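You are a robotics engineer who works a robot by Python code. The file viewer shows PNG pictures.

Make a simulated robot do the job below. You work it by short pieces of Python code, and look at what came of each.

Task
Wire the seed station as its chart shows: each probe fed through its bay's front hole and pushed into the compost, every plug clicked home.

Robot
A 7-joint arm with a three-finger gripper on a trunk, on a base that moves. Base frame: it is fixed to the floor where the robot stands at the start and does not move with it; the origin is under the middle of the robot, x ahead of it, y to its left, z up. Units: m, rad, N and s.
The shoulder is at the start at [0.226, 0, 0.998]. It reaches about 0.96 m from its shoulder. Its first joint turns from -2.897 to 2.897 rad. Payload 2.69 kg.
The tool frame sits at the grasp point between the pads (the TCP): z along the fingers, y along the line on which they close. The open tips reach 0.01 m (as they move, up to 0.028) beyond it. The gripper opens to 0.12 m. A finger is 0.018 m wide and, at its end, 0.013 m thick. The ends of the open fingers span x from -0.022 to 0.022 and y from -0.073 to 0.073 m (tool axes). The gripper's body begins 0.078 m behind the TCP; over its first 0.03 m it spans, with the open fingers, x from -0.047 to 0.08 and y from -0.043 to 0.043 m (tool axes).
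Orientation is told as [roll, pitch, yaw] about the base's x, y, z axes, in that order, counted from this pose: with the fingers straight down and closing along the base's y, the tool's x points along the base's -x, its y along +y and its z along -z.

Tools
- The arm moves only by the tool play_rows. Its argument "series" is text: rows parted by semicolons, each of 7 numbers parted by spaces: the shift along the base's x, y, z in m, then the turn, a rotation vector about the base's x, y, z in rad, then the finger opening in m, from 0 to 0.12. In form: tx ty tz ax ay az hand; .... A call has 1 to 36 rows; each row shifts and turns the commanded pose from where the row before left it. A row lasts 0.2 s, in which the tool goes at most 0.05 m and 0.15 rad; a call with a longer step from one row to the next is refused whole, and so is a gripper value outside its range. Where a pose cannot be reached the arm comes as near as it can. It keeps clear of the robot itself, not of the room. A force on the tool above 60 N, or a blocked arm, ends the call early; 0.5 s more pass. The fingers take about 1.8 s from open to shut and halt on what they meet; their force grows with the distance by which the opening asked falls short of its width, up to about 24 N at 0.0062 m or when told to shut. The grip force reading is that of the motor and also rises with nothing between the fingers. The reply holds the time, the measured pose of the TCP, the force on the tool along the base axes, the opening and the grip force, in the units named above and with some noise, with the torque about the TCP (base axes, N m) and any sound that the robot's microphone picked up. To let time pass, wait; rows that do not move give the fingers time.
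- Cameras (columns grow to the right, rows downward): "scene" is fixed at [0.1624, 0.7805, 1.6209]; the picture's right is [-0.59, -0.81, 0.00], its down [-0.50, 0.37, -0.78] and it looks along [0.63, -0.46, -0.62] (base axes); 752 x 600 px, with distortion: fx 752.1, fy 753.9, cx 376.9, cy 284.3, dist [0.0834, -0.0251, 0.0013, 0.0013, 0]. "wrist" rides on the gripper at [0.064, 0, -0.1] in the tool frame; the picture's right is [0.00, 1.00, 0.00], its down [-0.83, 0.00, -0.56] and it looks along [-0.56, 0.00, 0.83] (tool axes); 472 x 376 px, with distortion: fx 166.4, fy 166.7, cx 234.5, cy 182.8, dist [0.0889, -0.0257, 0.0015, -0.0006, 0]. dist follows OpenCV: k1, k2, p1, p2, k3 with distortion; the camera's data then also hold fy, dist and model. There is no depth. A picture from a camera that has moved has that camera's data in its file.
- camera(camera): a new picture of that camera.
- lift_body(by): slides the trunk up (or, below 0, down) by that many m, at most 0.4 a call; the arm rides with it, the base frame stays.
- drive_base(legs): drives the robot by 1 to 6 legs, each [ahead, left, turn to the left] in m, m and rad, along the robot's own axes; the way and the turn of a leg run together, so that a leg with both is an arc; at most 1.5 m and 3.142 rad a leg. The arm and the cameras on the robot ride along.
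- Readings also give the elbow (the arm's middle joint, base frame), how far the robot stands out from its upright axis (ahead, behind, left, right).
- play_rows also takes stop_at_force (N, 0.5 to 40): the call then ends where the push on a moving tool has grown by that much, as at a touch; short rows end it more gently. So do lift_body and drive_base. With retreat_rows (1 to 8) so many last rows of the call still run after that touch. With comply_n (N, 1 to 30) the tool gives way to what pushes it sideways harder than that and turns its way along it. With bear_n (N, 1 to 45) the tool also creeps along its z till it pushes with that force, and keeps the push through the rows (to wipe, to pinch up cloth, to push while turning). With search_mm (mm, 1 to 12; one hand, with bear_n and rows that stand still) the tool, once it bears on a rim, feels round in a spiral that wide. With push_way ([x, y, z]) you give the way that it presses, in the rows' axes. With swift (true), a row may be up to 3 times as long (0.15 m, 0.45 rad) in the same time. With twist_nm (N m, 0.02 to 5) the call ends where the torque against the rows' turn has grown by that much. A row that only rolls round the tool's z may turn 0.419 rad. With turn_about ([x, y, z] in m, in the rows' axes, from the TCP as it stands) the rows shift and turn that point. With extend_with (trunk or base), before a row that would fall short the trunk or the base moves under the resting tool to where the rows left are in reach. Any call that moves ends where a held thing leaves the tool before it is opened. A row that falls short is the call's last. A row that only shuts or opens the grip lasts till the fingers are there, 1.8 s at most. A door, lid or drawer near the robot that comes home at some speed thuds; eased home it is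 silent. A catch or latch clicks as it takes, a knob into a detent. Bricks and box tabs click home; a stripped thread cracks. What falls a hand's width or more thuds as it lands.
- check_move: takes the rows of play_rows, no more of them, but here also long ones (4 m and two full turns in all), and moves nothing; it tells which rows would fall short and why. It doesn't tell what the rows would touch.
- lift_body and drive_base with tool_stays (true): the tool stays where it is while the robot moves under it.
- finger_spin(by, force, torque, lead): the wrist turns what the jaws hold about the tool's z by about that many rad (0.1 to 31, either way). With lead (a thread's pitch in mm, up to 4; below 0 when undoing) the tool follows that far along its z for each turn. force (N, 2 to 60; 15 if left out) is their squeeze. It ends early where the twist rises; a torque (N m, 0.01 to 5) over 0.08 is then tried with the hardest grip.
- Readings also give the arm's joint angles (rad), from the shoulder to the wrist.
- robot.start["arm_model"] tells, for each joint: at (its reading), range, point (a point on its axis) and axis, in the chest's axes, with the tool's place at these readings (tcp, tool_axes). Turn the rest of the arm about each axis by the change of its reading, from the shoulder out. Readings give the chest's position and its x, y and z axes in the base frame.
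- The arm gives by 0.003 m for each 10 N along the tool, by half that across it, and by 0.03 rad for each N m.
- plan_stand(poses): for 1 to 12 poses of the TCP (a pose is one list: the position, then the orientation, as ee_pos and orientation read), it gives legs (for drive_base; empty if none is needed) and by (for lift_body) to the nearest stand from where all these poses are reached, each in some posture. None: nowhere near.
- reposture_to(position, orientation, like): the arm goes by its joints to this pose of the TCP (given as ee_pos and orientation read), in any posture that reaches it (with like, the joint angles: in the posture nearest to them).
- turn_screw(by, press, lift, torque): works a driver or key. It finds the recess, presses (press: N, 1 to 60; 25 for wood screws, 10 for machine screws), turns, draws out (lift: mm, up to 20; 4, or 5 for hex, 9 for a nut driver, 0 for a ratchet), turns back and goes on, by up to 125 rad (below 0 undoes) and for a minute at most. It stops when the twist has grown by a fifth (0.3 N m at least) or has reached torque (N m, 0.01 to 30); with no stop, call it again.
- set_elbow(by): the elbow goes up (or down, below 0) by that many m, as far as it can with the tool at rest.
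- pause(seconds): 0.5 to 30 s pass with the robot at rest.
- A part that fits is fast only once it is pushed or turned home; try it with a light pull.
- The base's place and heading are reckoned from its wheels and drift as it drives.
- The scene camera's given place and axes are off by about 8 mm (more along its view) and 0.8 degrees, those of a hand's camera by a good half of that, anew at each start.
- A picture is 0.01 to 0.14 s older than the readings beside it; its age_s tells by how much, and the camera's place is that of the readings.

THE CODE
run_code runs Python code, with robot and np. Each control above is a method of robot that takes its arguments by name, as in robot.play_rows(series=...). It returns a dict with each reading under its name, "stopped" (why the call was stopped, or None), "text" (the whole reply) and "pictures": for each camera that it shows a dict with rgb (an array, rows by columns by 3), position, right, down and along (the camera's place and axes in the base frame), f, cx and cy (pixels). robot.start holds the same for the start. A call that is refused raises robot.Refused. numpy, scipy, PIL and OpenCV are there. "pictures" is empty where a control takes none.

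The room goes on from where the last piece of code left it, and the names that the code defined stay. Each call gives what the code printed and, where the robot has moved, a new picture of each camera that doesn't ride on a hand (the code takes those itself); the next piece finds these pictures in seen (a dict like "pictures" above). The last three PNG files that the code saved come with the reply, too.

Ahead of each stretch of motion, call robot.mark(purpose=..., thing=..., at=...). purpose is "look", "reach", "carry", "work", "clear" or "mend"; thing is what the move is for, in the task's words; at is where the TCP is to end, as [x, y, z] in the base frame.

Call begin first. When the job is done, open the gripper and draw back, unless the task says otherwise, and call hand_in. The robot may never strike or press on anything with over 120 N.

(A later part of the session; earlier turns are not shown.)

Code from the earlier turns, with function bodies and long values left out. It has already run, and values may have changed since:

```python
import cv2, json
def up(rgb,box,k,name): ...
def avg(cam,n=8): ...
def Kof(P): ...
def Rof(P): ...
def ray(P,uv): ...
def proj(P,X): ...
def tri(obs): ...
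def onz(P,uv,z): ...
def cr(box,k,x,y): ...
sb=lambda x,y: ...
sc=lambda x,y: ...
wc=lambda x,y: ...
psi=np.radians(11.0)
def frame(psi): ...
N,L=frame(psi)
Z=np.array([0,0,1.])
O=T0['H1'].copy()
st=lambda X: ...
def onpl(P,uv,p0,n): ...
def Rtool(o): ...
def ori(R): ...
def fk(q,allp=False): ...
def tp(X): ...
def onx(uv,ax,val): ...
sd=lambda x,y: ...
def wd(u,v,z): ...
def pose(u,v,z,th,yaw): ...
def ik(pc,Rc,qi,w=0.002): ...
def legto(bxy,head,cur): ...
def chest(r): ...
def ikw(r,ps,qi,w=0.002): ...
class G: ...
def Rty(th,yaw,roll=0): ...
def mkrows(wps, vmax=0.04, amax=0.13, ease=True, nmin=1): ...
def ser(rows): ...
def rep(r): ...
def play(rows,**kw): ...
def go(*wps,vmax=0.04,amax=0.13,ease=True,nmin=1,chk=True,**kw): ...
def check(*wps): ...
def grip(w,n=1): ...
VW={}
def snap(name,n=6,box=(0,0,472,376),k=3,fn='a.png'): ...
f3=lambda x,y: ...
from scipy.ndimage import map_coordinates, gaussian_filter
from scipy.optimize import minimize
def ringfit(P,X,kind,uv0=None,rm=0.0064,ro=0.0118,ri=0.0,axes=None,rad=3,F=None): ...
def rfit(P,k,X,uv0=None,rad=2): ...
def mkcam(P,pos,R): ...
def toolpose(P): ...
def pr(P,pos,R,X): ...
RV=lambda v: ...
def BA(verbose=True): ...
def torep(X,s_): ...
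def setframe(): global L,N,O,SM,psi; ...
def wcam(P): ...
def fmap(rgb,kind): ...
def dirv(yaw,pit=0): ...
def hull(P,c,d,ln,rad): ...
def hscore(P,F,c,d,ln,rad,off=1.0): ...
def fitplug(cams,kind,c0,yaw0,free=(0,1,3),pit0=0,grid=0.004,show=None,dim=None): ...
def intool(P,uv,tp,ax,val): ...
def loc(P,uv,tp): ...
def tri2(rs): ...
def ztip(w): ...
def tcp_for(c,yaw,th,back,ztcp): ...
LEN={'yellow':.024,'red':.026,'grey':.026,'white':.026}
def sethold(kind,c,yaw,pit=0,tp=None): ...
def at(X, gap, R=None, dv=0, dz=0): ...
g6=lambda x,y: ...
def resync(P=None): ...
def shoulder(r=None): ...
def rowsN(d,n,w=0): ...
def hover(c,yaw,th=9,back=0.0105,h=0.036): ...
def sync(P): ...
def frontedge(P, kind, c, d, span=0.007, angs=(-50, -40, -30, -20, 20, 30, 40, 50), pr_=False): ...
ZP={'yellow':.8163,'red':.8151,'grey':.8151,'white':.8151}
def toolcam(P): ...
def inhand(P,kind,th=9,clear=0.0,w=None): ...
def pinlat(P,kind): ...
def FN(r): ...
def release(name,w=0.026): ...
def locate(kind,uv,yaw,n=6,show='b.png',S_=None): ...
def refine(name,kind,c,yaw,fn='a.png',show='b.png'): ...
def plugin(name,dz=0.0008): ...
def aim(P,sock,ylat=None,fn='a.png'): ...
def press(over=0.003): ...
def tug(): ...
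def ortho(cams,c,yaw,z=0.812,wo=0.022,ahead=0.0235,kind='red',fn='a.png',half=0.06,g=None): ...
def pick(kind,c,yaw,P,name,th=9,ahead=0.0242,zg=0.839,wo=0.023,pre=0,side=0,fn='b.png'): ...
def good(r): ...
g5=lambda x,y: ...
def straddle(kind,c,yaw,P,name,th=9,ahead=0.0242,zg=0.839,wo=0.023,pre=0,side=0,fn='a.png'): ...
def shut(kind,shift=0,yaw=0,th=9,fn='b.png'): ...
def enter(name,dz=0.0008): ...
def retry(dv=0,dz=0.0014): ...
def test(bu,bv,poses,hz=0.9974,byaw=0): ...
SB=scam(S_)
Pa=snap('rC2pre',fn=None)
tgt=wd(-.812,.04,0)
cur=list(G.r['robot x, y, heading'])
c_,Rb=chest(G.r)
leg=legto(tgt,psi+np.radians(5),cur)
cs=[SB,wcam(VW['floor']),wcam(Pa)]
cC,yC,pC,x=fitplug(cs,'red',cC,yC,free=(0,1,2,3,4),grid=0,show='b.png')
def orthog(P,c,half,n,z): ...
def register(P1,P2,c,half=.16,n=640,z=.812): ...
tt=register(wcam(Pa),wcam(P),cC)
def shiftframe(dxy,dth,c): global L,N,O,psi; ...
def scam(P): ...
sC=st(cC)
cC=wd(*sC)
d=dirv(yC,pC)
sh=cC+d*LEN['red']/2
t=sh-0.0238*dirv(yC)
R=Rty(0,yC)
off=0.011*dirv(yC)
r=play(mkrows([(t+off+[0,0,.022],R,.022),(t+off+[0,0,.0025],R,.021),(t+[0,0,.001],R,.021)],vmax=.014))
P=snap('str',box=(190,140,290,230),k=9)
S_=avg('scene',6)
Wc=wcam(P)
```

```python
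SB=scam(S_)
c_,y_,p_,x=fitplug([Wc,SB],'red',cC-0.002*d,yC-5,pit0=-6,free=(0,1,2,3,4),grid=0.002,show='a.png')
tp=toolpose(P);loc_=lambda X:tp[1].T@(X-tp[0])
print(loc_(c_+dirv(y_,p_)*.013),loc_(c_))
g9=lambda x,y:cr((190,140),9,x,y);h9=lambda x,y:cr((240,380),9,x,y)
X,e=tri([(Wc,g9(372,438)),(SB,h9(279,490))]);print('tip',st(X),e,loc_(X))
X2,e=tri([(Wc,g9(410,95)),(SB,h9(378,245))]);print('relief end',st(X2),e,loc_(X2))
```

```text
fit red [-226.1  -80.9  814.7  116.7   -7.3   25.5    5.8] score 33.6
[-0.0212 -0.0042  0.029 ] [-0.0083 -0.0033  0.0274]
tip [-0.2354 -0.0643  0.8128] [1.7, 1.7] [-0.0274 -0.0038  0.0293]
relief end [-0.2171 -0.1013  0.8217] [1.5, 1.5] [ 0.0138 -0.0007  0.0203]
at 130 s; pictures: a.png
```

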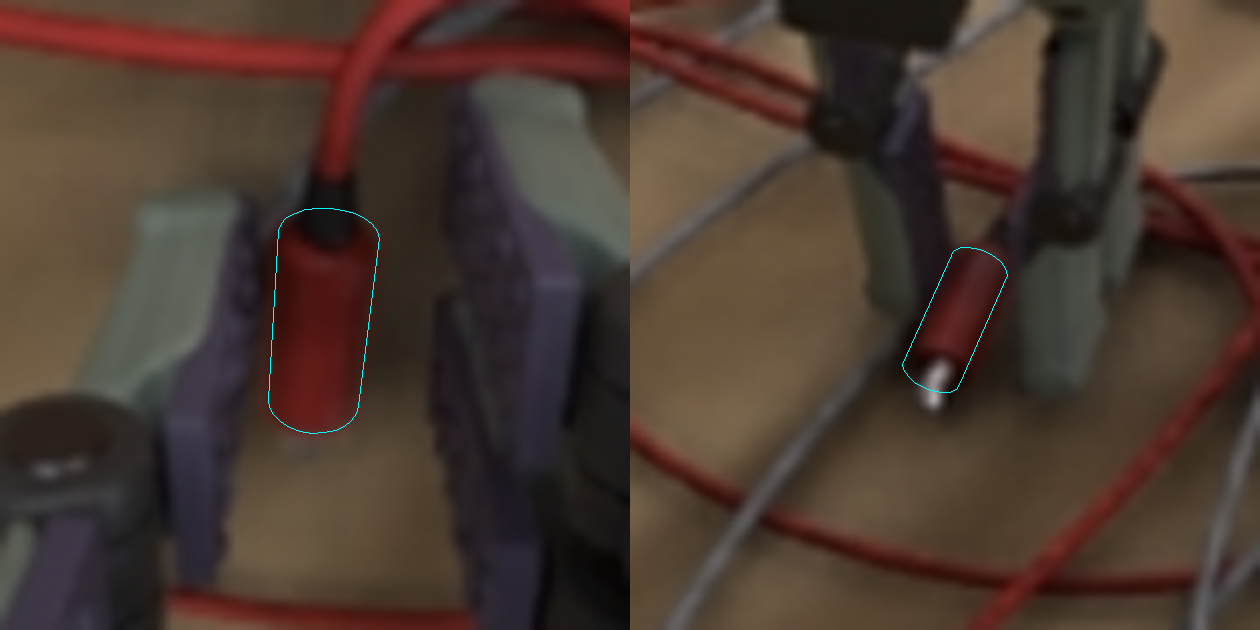

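```python
d_=dirv(yC);l_=np.cross(Z,d_)
m=-0.0042*d_-0.0025*l_
r=play([list(m*.6+[0,0,-.0008])+[0,0,0,.02],list(m*.4+[0,0,-.001])+[0,0,0,.017],[0,0,-.001,0,0,0,.011],[0]*7])
P=snap('held',box=(190,140,290,230),k=9);S_=avg('scene',6);up(S_['rgb'],(240,380,320,460),9,'b.png')
```

```text
t 130.8 st [-0.2225 -0.0924  0.8401] err [-0.6  0.8  2.1] rerr [0.  0.1 0.3] F [ 0.5 -0.3 -0.6] w 0.0127 23.8 elb [-0.52 -0.29  1.02] q [ 1.56  1.62 -1.37  2.15  1.73 -1.71 -1.41] stop: None
   >> joints allow a turn about the tool's z of: [4.014, -1.571]
at 131 s; pictures: scene, a.png, b.png
```

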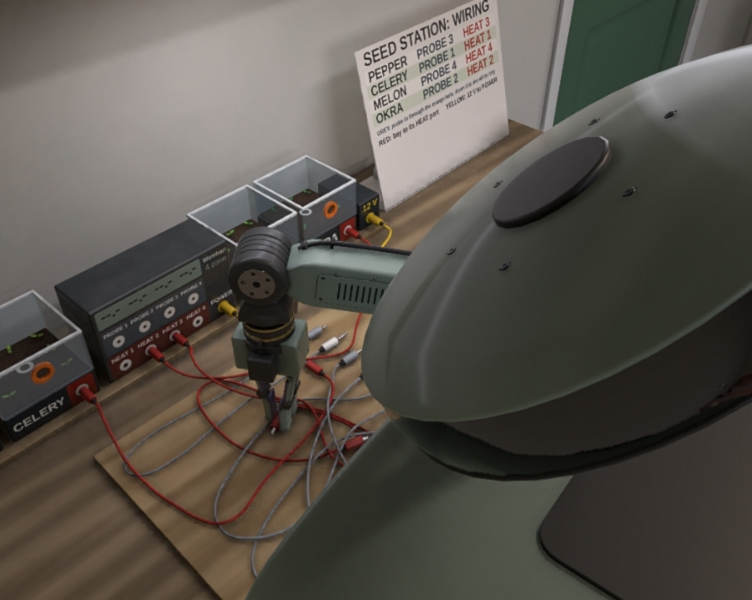

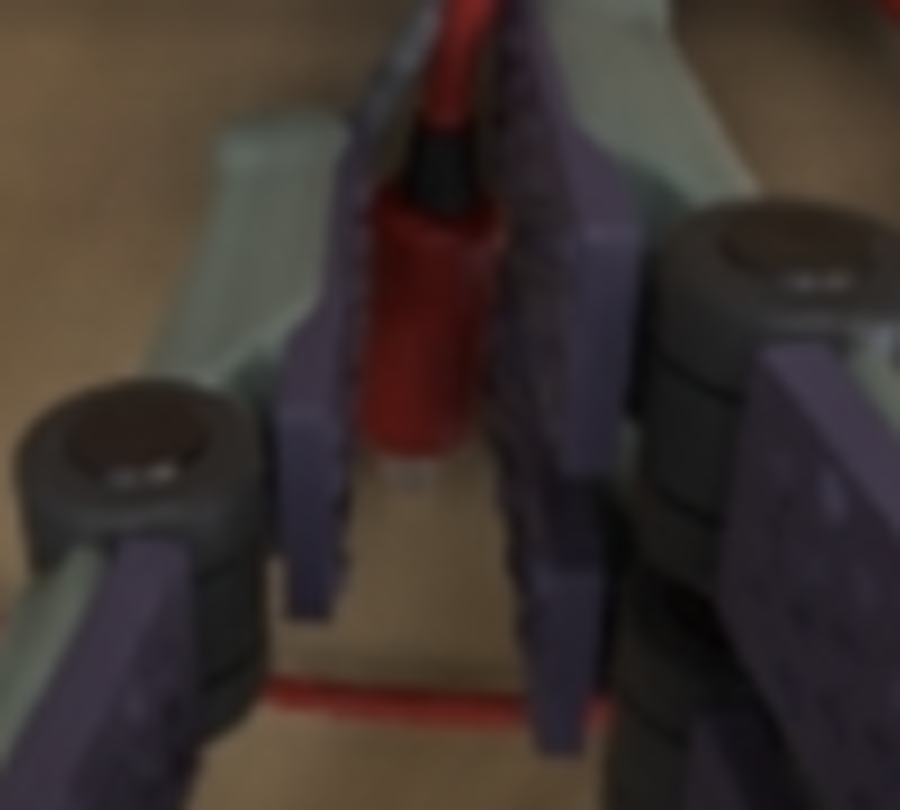

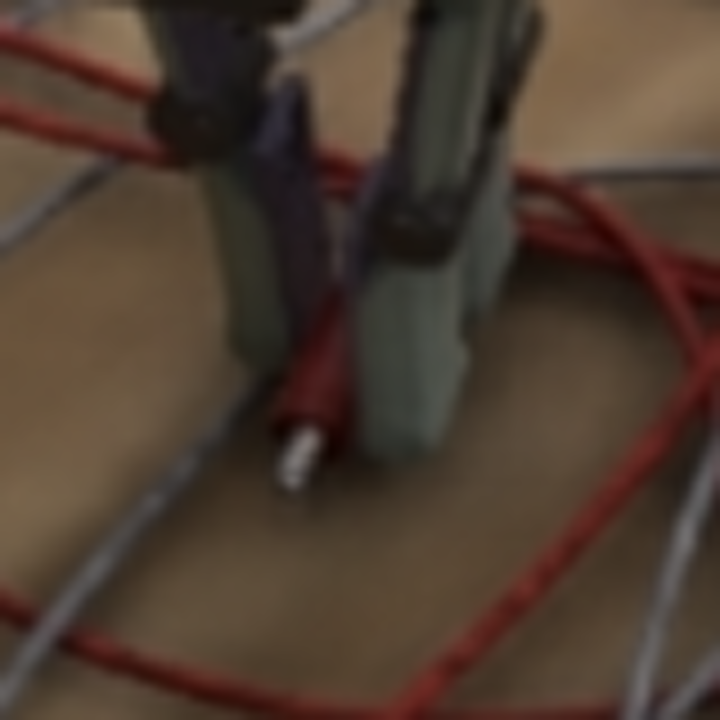

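```python
G.p=G.p+0.6*(np.array(r['ee_pos'])-G.p)
robot.mark(purpose='carry',thing='red plug to PEPPER',at=list(wd(-.058,.205,.858)))
go((G.p+[0,0,.018]+.004*L,None,0),(wd(-.205,-.055,.872),Rty(6,85),0),vmax=.025)
P=snap('held2',box=(150,80,330,230),k=6);S_=avg('scene',6);up(S_['rgb'],(190,360,330,480),7,'b.png')
```

```text
t 132.7 st [-0.2052 -0.0556  0.8718] err [-0.1 -0.6 -0.2] rerr [-0.  -0.2  0.4] F [0.4 0.8 0.9] w 0.0127 24.2 elb [-0.5  -0.29  1.04] q [ 1.51  1.68 -1.33  2.1   1.86 -1.64 -0.77] stop: None
   >> joints allow a turn about the tool's z of: [2.094, -2.269]
at 133 s; pictures: scene, a.png, b.png
```

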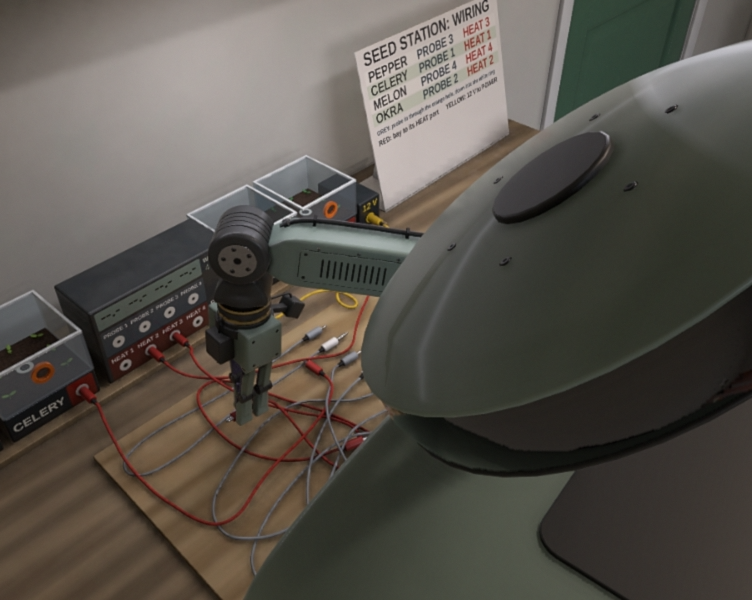

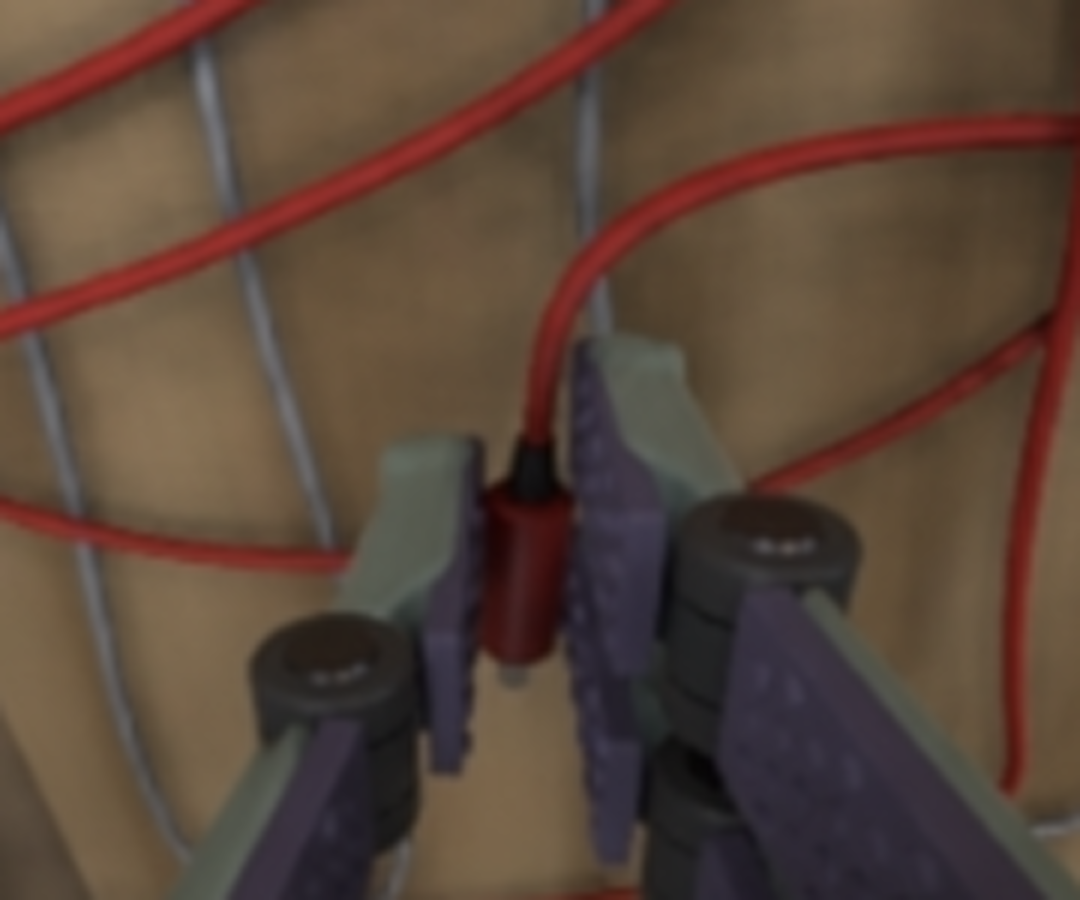

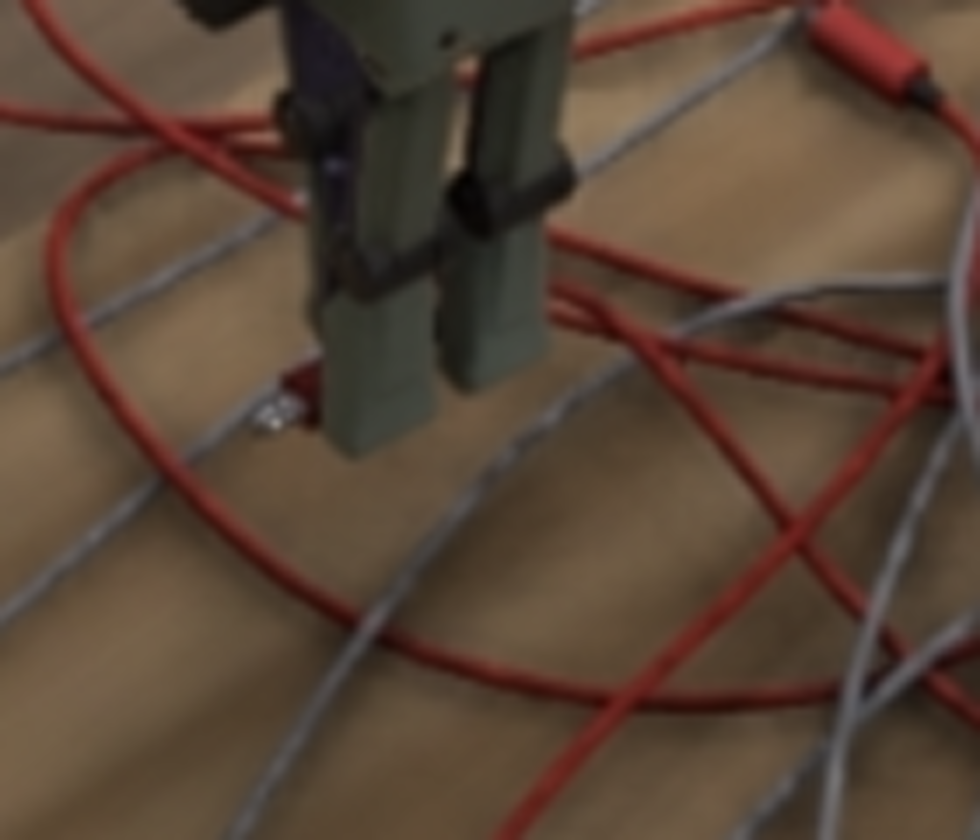

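```python
def inhand2(P,kind,th,zg,span=.006):
    a=np.radians(th);d=np.array([-np.cos(a),0,np.sin(a)]);g=np.array([0,0,zg]);c=g+d*(0.0225-LEN[kind]/2)
    s=frontedge(toolcam(P),kind,c,d,span=span);hs=c+d*(LEN[kind]/2+s);print('shoulder in tool',hs);return hs,d
G.kind='red';G.hs,G.hd=inhand2(P,'red',12,.0205)
SM['pepH']=SM['celH']+[0,.1379,0];SM['pepO']=SM['celO']+[0,.1379,0]
t,R=at(SM['pepH'],0.032,dz=0.0015)
r=go((wd(-.16,.04,.885),Rty(10,60),0),(wd(-.10,.15,.875),Rty(12,25),0),(t,R,0),vmax=.03)
P=snap('rC2d',fn='c.png');aim(P,'pepH');S_=avg('scene',6);up(S_['rgb'],(90,320,400,600),4,'b.png')
```

```text
shoulder in tool [-0.0222  0.      0.0252]
t 136.0 st [-0.0584  0.205   0.8541] err [ 0.3  0.2 -0.4] rerr [-0.1 -0.1  0.4] F [-0.5 -0.1  0.4] w 0.0124 23.5 elb [-0.29 -0.11  1.1 ] q [ 0.71  1.86 -1.58  1.78  1.66 -1.42  1.16] stop: None
   >> joints allow a turn about the tool's z of: [1.92, -4.014]
front edge moved 0.0
socket [0.     0.2052 0.8351] model [0.0002 0.2049 0.8329] score 56 body lat -1.5
at 136 s; pictures: scene, c.png, a.png, b.png
```

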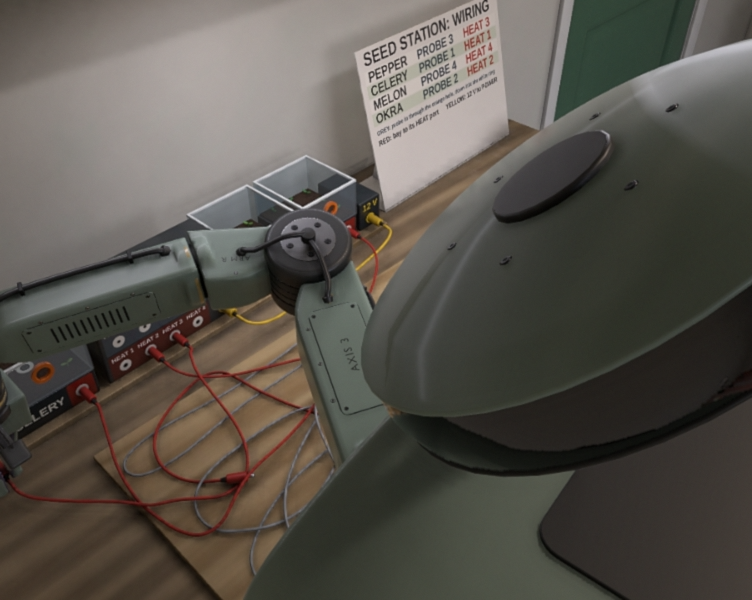

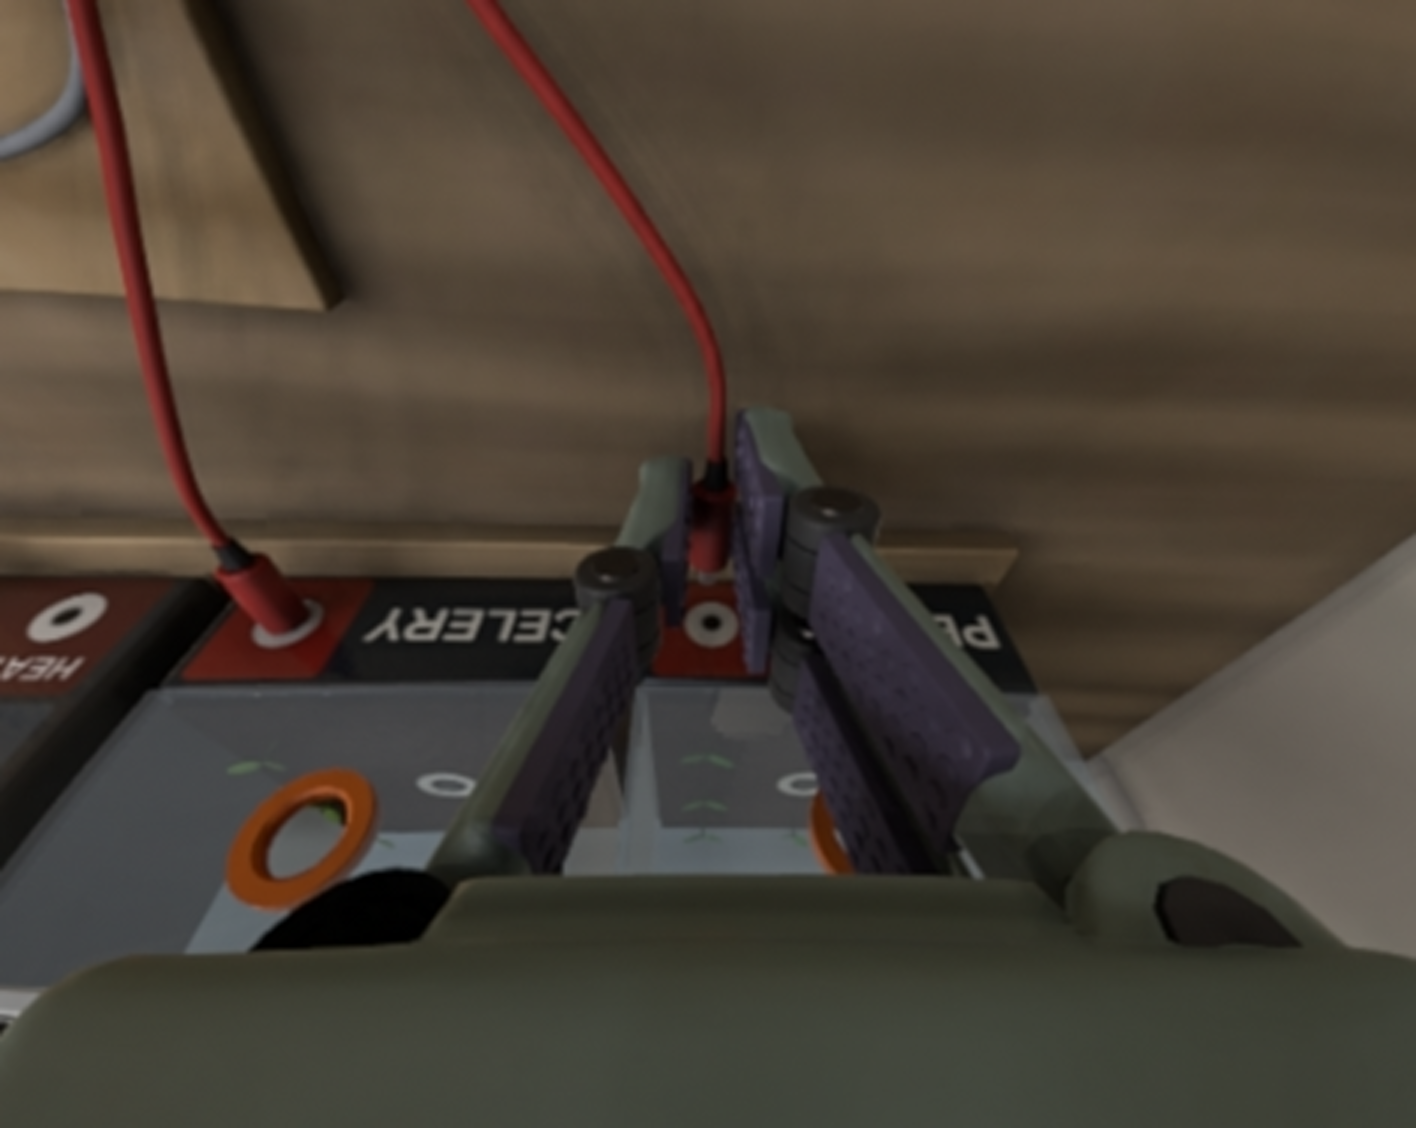

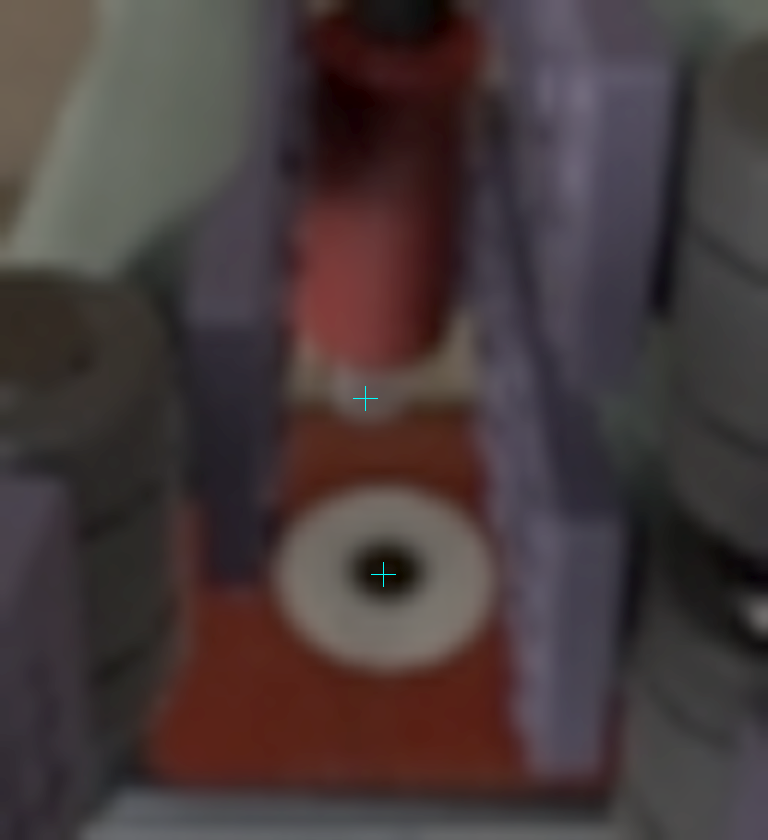

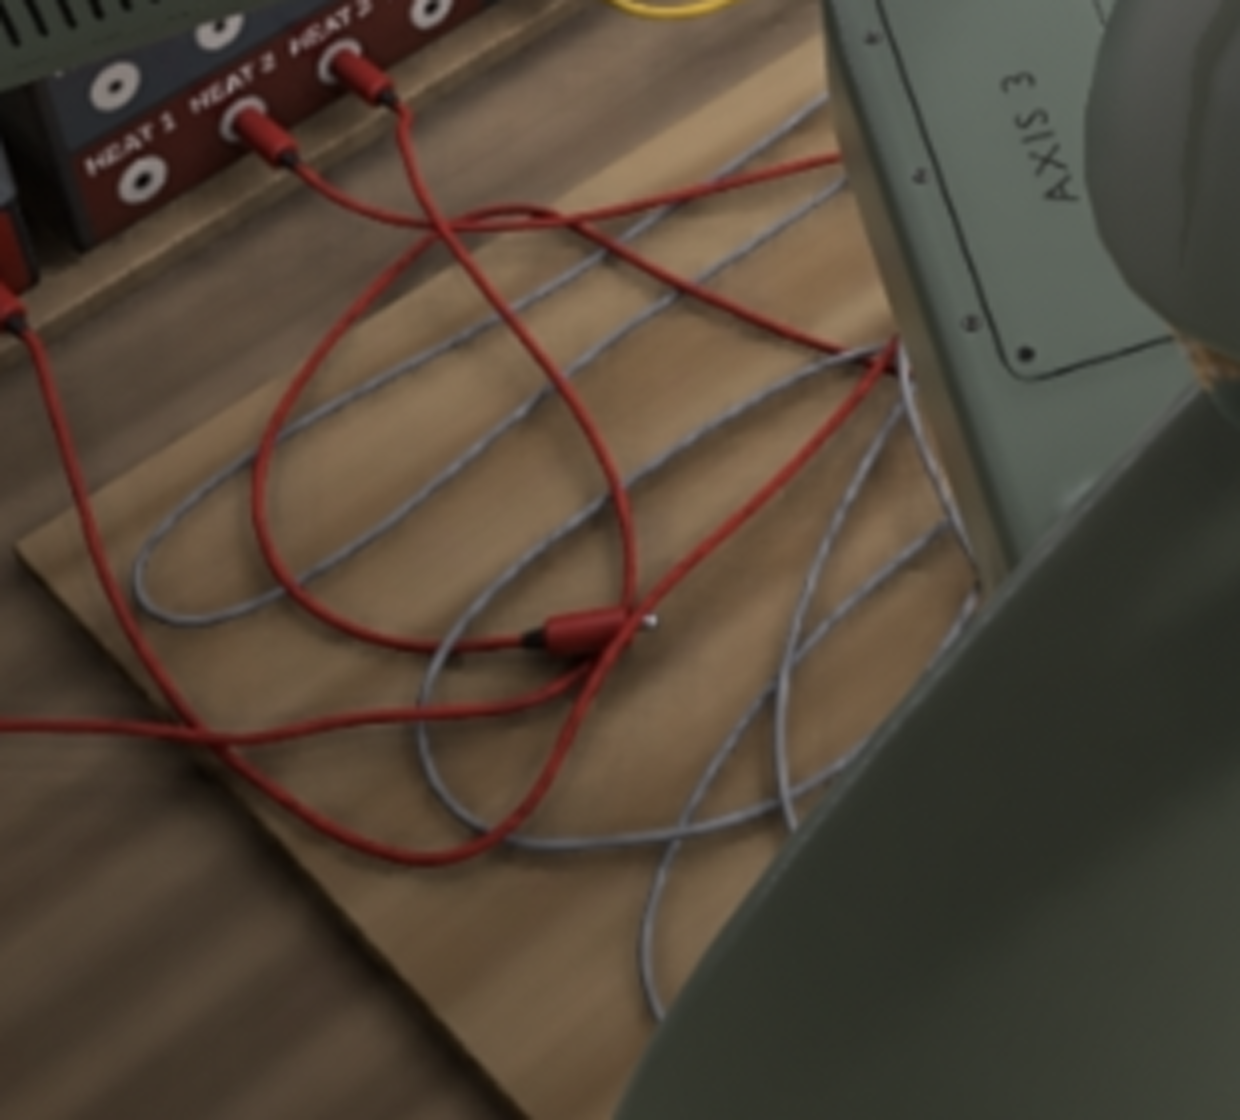

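```python
G.tipy+=0.0003
ok=plugin('red plug into PEPPER',dz=0.0005);print(ok)
P=snap('e',box=(200,150,280,230),k=8,fn='a.png')
S_=avg('scene',6);up(S_['rgb'],(90,320,400,600),4,'b.png')
```

```text
t 137.0 st [-0.0409  0.207   0.8544] err [-0.5  0.4 -0.5] rerr [-0.1  0.1  0.6] F [-0.4 -0.3  0.6] w 0.0124 23.7 elb [-0.28 -0.1   1.1 ] q [ 0.68  1.85 -1.59  1.72  1.65 -1.42  1.12] stop: None
   >> joints allow a turn about the tool's z of: [1.92, -4.014]
t 138.1 st [-0.0324  0.2079  0.8549] err [ 0.7  1.9 -0.3] rerr [-0.1  0.1  0.5] F [ 0.  -0.3 -0.6] w 0.0124 23.8 elb [-0.28 -0.1   1.09] q [ 0.66  1.84 -1.59  1.69  1.65 -1.43  1.11] stop: None
   >> joints allow a turn about the tool's z of: [1.92, -4.014]
shoulder [-0.0055  0.2079  0.8348]
t 139.4 st [-0.0253  0.2077  0.8538] err [-1.6  1.2 -0.8] rerr [-0.3  0.5  0.5] F [-8.4 -0.4 -0.1] w 0.013 24.6 elb [-0.27 -0.09  1.09] q [ 0.65  1.83 -1.59  1.65  1.65 -1.44  1.08] stop: None
   >> joints allow a turn about the tool's z of: [1.92, -4.014]
shoulder [0.0016 0.2077 0.8337]
snap False
False
at 139 s; pictures: scene, a.png, b.png
```

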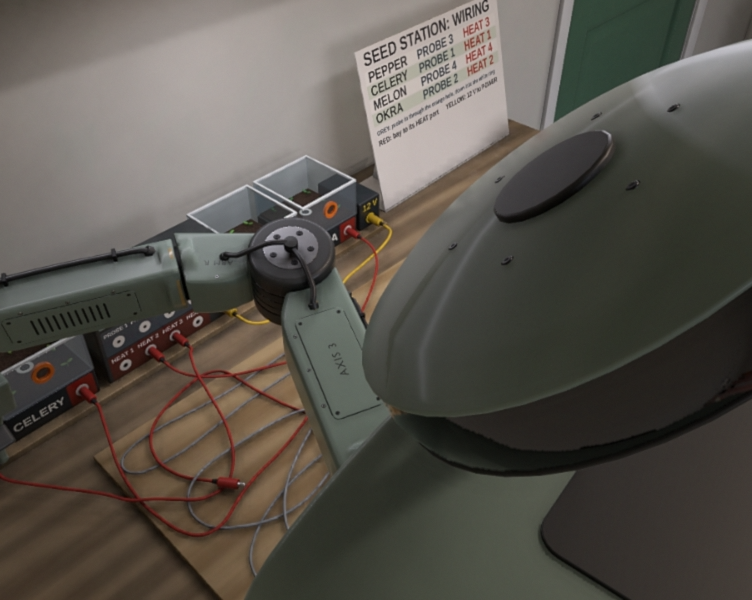

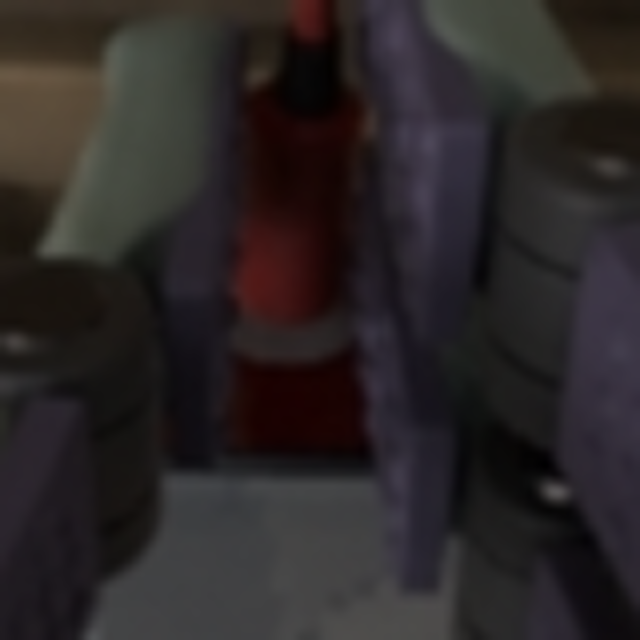

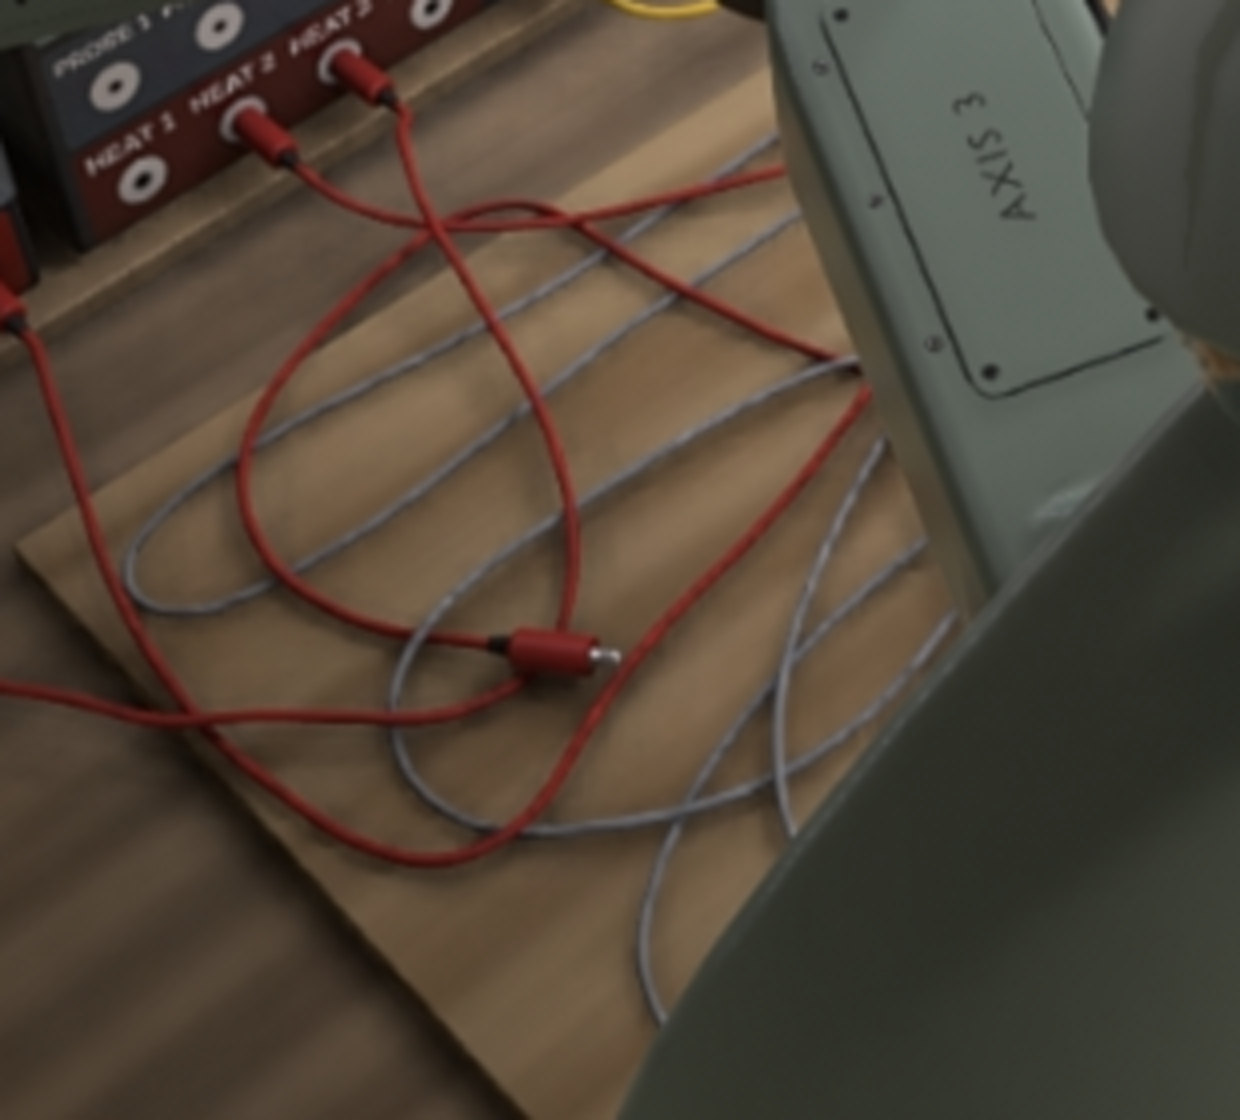

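```python
r=play(rowsN(.0014,3),stop_at_force=14);print(shoulder())
P=snap('e',box=(200,150,280,230),k=8,fn='a.png')
```

```text
t 140.4 st [-0.0252  0.2085  0.8544] err [-5.7  1.2 -0.2] rerr [-0.4  0.7  0.4] F [-14.8  -3.9   0.1] w 0.013 24.0 elb [-0.27 -0.09  1.09] q [ 0.64  1.83 -1.6   1.64  1.66 -1.44  1.08] stop: None
   >> joints allow a turn about the tool's z of: [1.92, -4.014]
   >> heard: snap
[0.0018 0.2085 0.8343]
at 140 s; pictures: scene, a.png
```

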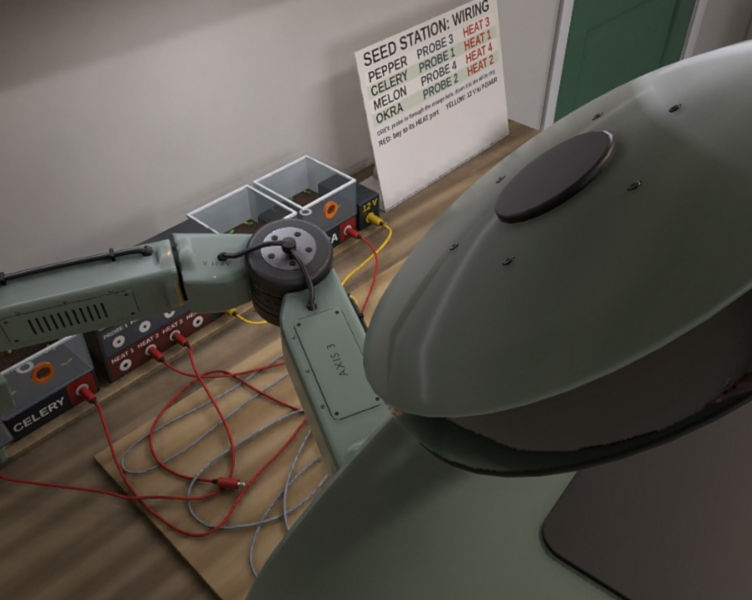

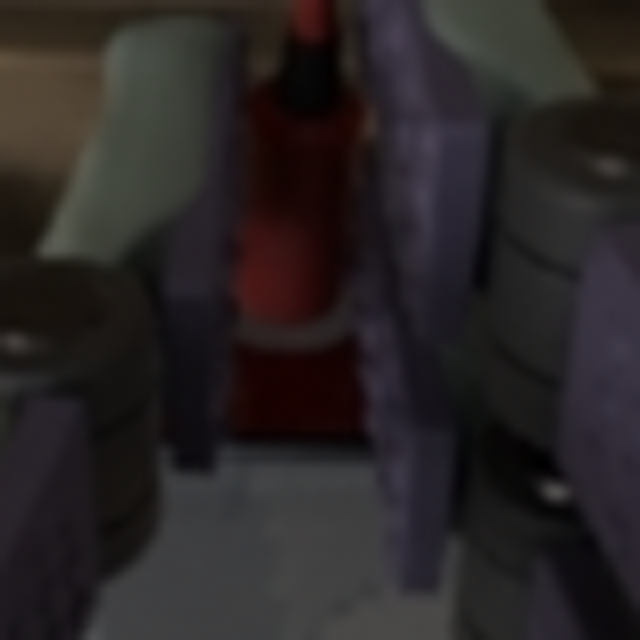

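```python
f=tug()
if f>1:
    SB=scam(S_);cA,yA=locate('red',(314,368),8,S_=S_,show=None) if False else (onz(SB,(313.5,367.5),ZP['red']),8)
    release('red plug in PEPPER')
    t,R=hover(cA,yA,back=.010,h=.05)
    robot.mark(purpose='reach',thing='red plug for HEAT 1',at=list(t))
    go((G.p+[0,0,.03]-0.01*N,None,.026),(wd(-.12,.06,.92),Rty(9,4),.026),(t+[0,0,.012]+.04*L,R,.024),(t,R,.024),vmax=.045)
    P,cA,yA=refine('rA1a','red',cA,yA)
    S_=avg('scene',6);cs=[wcam(P),scam(S_)]
    ortho(cs,cA,yA,fn='b.png')
```

```text
t 141.5 st [-0.0256  0.2082  0.8541] err [ 0.6  2.2 -0.5] rerr [-0.1 -0.2  0.5] F [ 6.5  0.3 -3.1] w 0.0125 23.6 elb [-0.27 -0.1   1.1 ] q [ 0.66  1.84 -1.6   1.66  1.65 -1.42  1.09] stop: None
   >> mean force: [6.49, 1.71, -2.31]
   >> joints allow a turn about the tool's z of: [1.92, -4.014]
pull 6.7 shoulder [0.0013 0.2082 0.834 ]
t 142.9 st [-0.0257  0.2079  0.8556] err [-0.3  1.7  1. ] rerr [-0.1 -0.1  0.5] F [0.2 1.  0.5] w 0.0261 0.0 elb [-0.27 -0.1   1.09] q [ 0.66  1.84 -1.6   1.66  1.65 -1.42  1.09] stop: None
   >> joints allow a turn about the tool's z of: [1.92, -4.014]
t 146.2 st [-0.2054 -0.1898  0.8898] err [-0.7  0.   0.6] rerr [-0.1 -0.   0.3] F [ 0.5  0.4 -0.7] w 0.0248 0.2 elb [-0.58 -0.29  1.05] q [ 1.74  1.7  -1.32  2.    1.76 -1.59  0.23] stop: None
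   >> joints allow a turn about the tool's z of: [2.793, -3.142]
fit red [-191.  -186.   815.1  -22.8    0.    25.5    5.8] score 43.8
front edge shift -1.0 [-0.1919 -0.1856  0.8151] -22.8
at 146 s; pictures: scene, a.png, b.png
```

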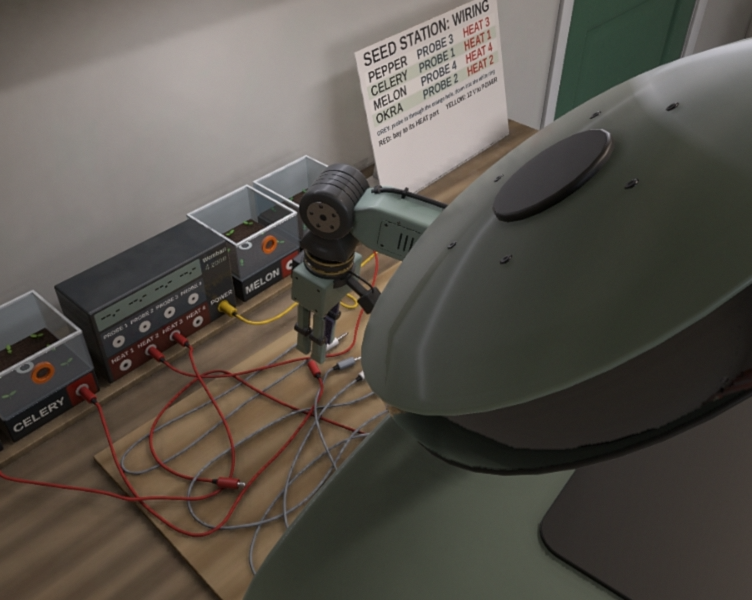

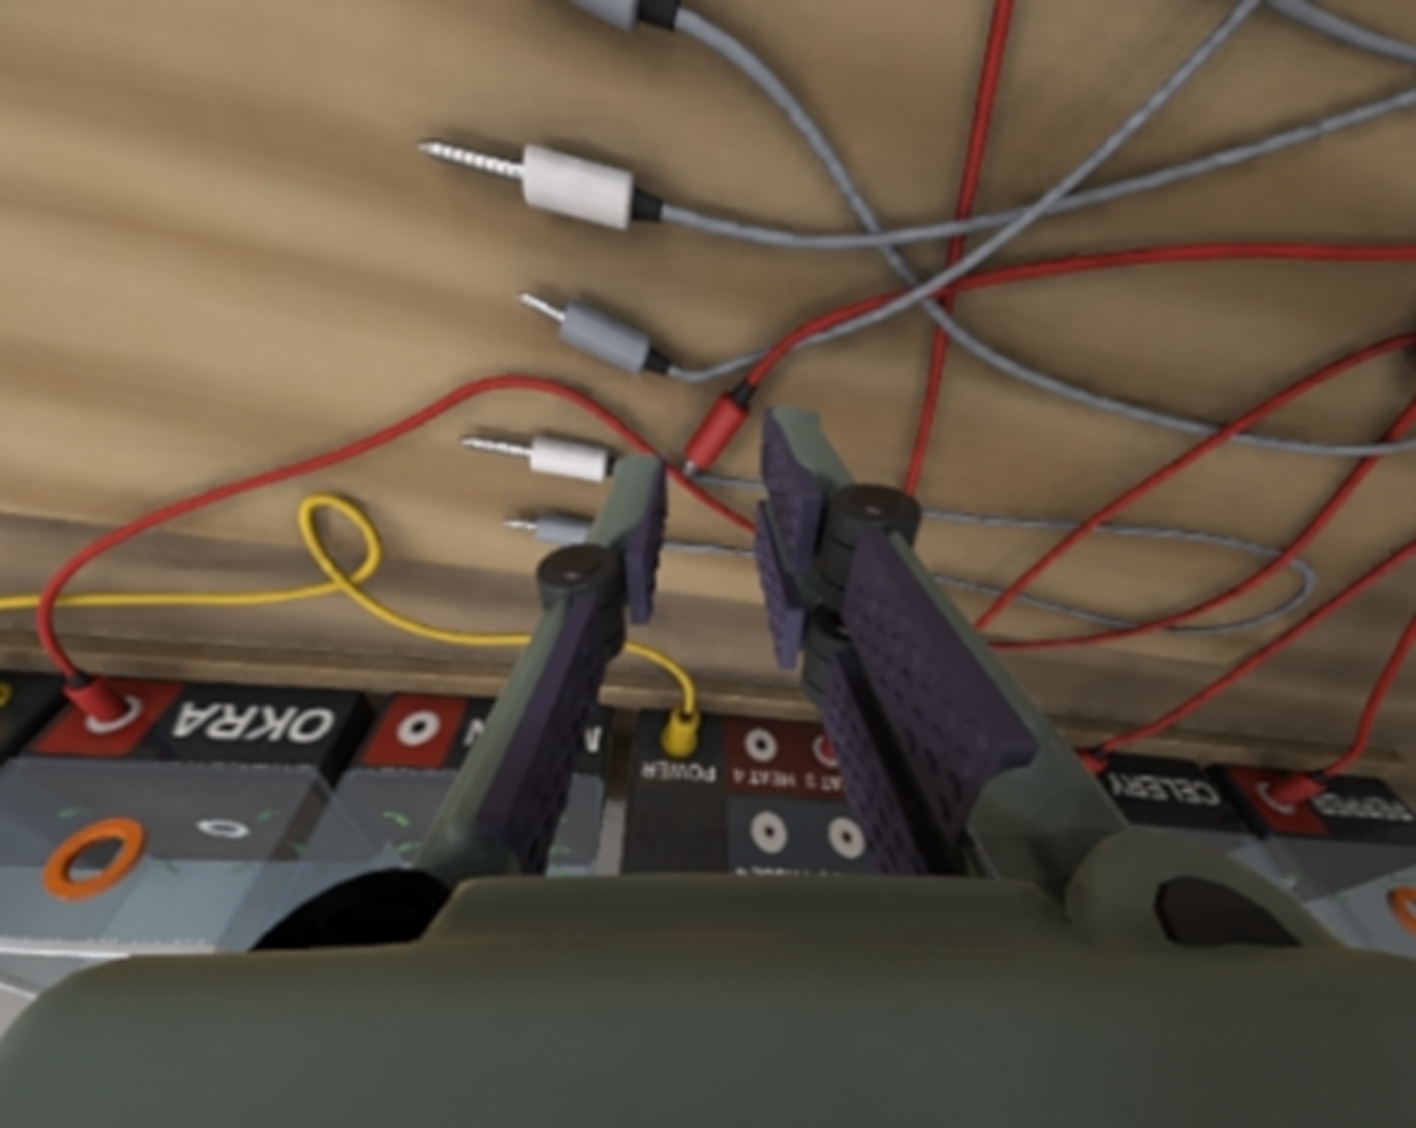

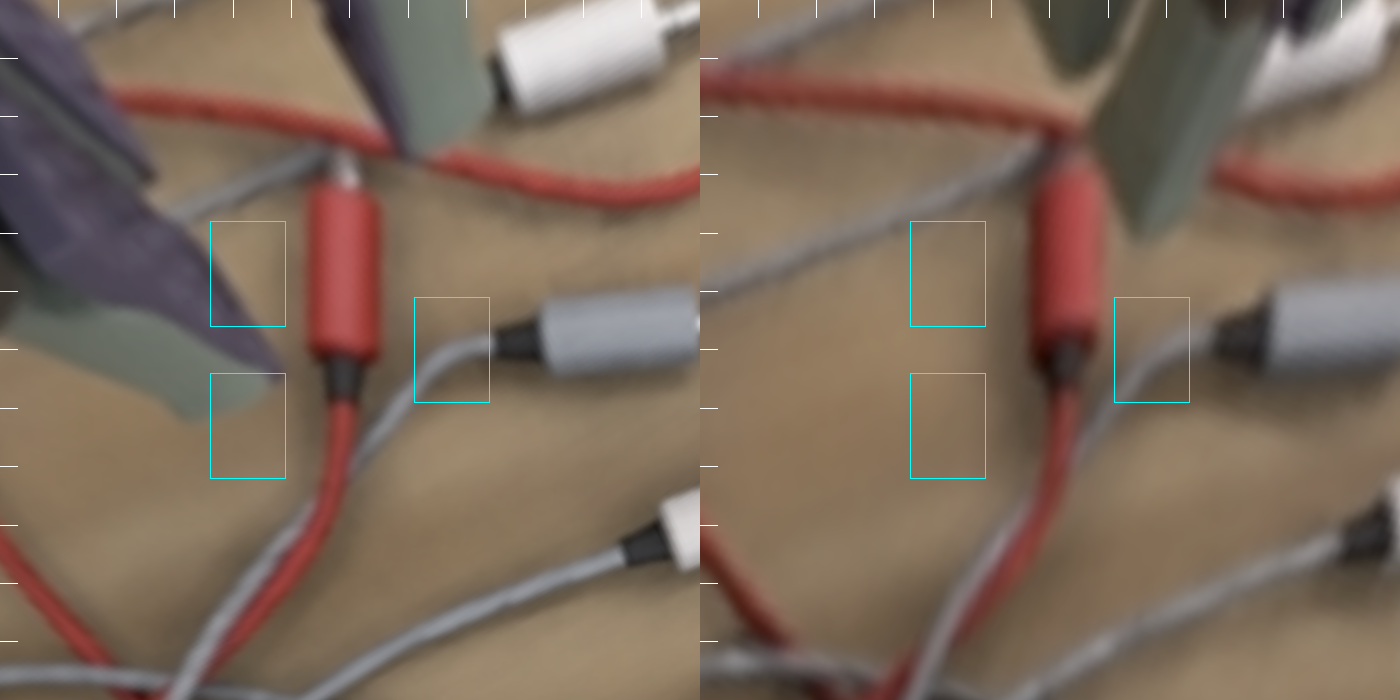

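```python
def tug():
    f=np.dot(G.r['contact_force'],N);d=max(-f,0)/2850.+.0012
    r=play(rowsN(-d/2,2)+[[0]*7]*3);f=FN(r);print('pull',round(f,1),'shoulder',shoulder())
    if f<1.0 and shoulder()[0]>-0.0025:
        r=play(rowsN(-(3-f)/3600,1)+[[0]*7]*3);f=FN(r);print('pull',round(f,1),'shoulder',shoulder())
    return f
cA=cA+0.0006*np.cross(Z,dirv(yA))
r,hs=straddle('red',cA,-21,P,'red plug for HEAT 1',wo=.021,pre=.014,ahead=.024)
if 0.021<-hs[0]<0.028 and r['contact_force'][2]<5:
    r=shut('red',shift=-hs[0]-.0238,yaw=-21)
```

```text
t 148.3 st [-0.2039 -0.1799  0.8414] err [1.4 0.2 0.7] rerr [-0.1  0.   0.1] F [ 0.8 -0.1  2.2] w 0.0215 0.0 elb [-0.58 -0.29  1.05] q [ 1.73  1.71 -1.44  2.09  1.64 -1.51  0.82] stop: None
   >> joints allow a turn about the tool's z of: [2.094, -3.84]
shoulder in tool [-0.0214  0.      0.0287] ahead of G 21.7
t 149.6 st [-0.205  -0.1773  0.8397] err [2.2 2.2 0.7] rerr [ 0.1 -0.   0.1] F [0.1 0.9 3.6] w 0.0118 24.3 elb [-0.58 -0.3   1.05] q [ 1.73  1.7  -1.44  2.09  1.64 -1.51  0.83] stop: None
   >> joints allow a turn about the tool's z of: [2.094, -3.84]
shoulder in tool [-0.0228  0.      0.0275] ahead of G 23.1
at 150 s; pictures: scene, a.png, b.png
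```

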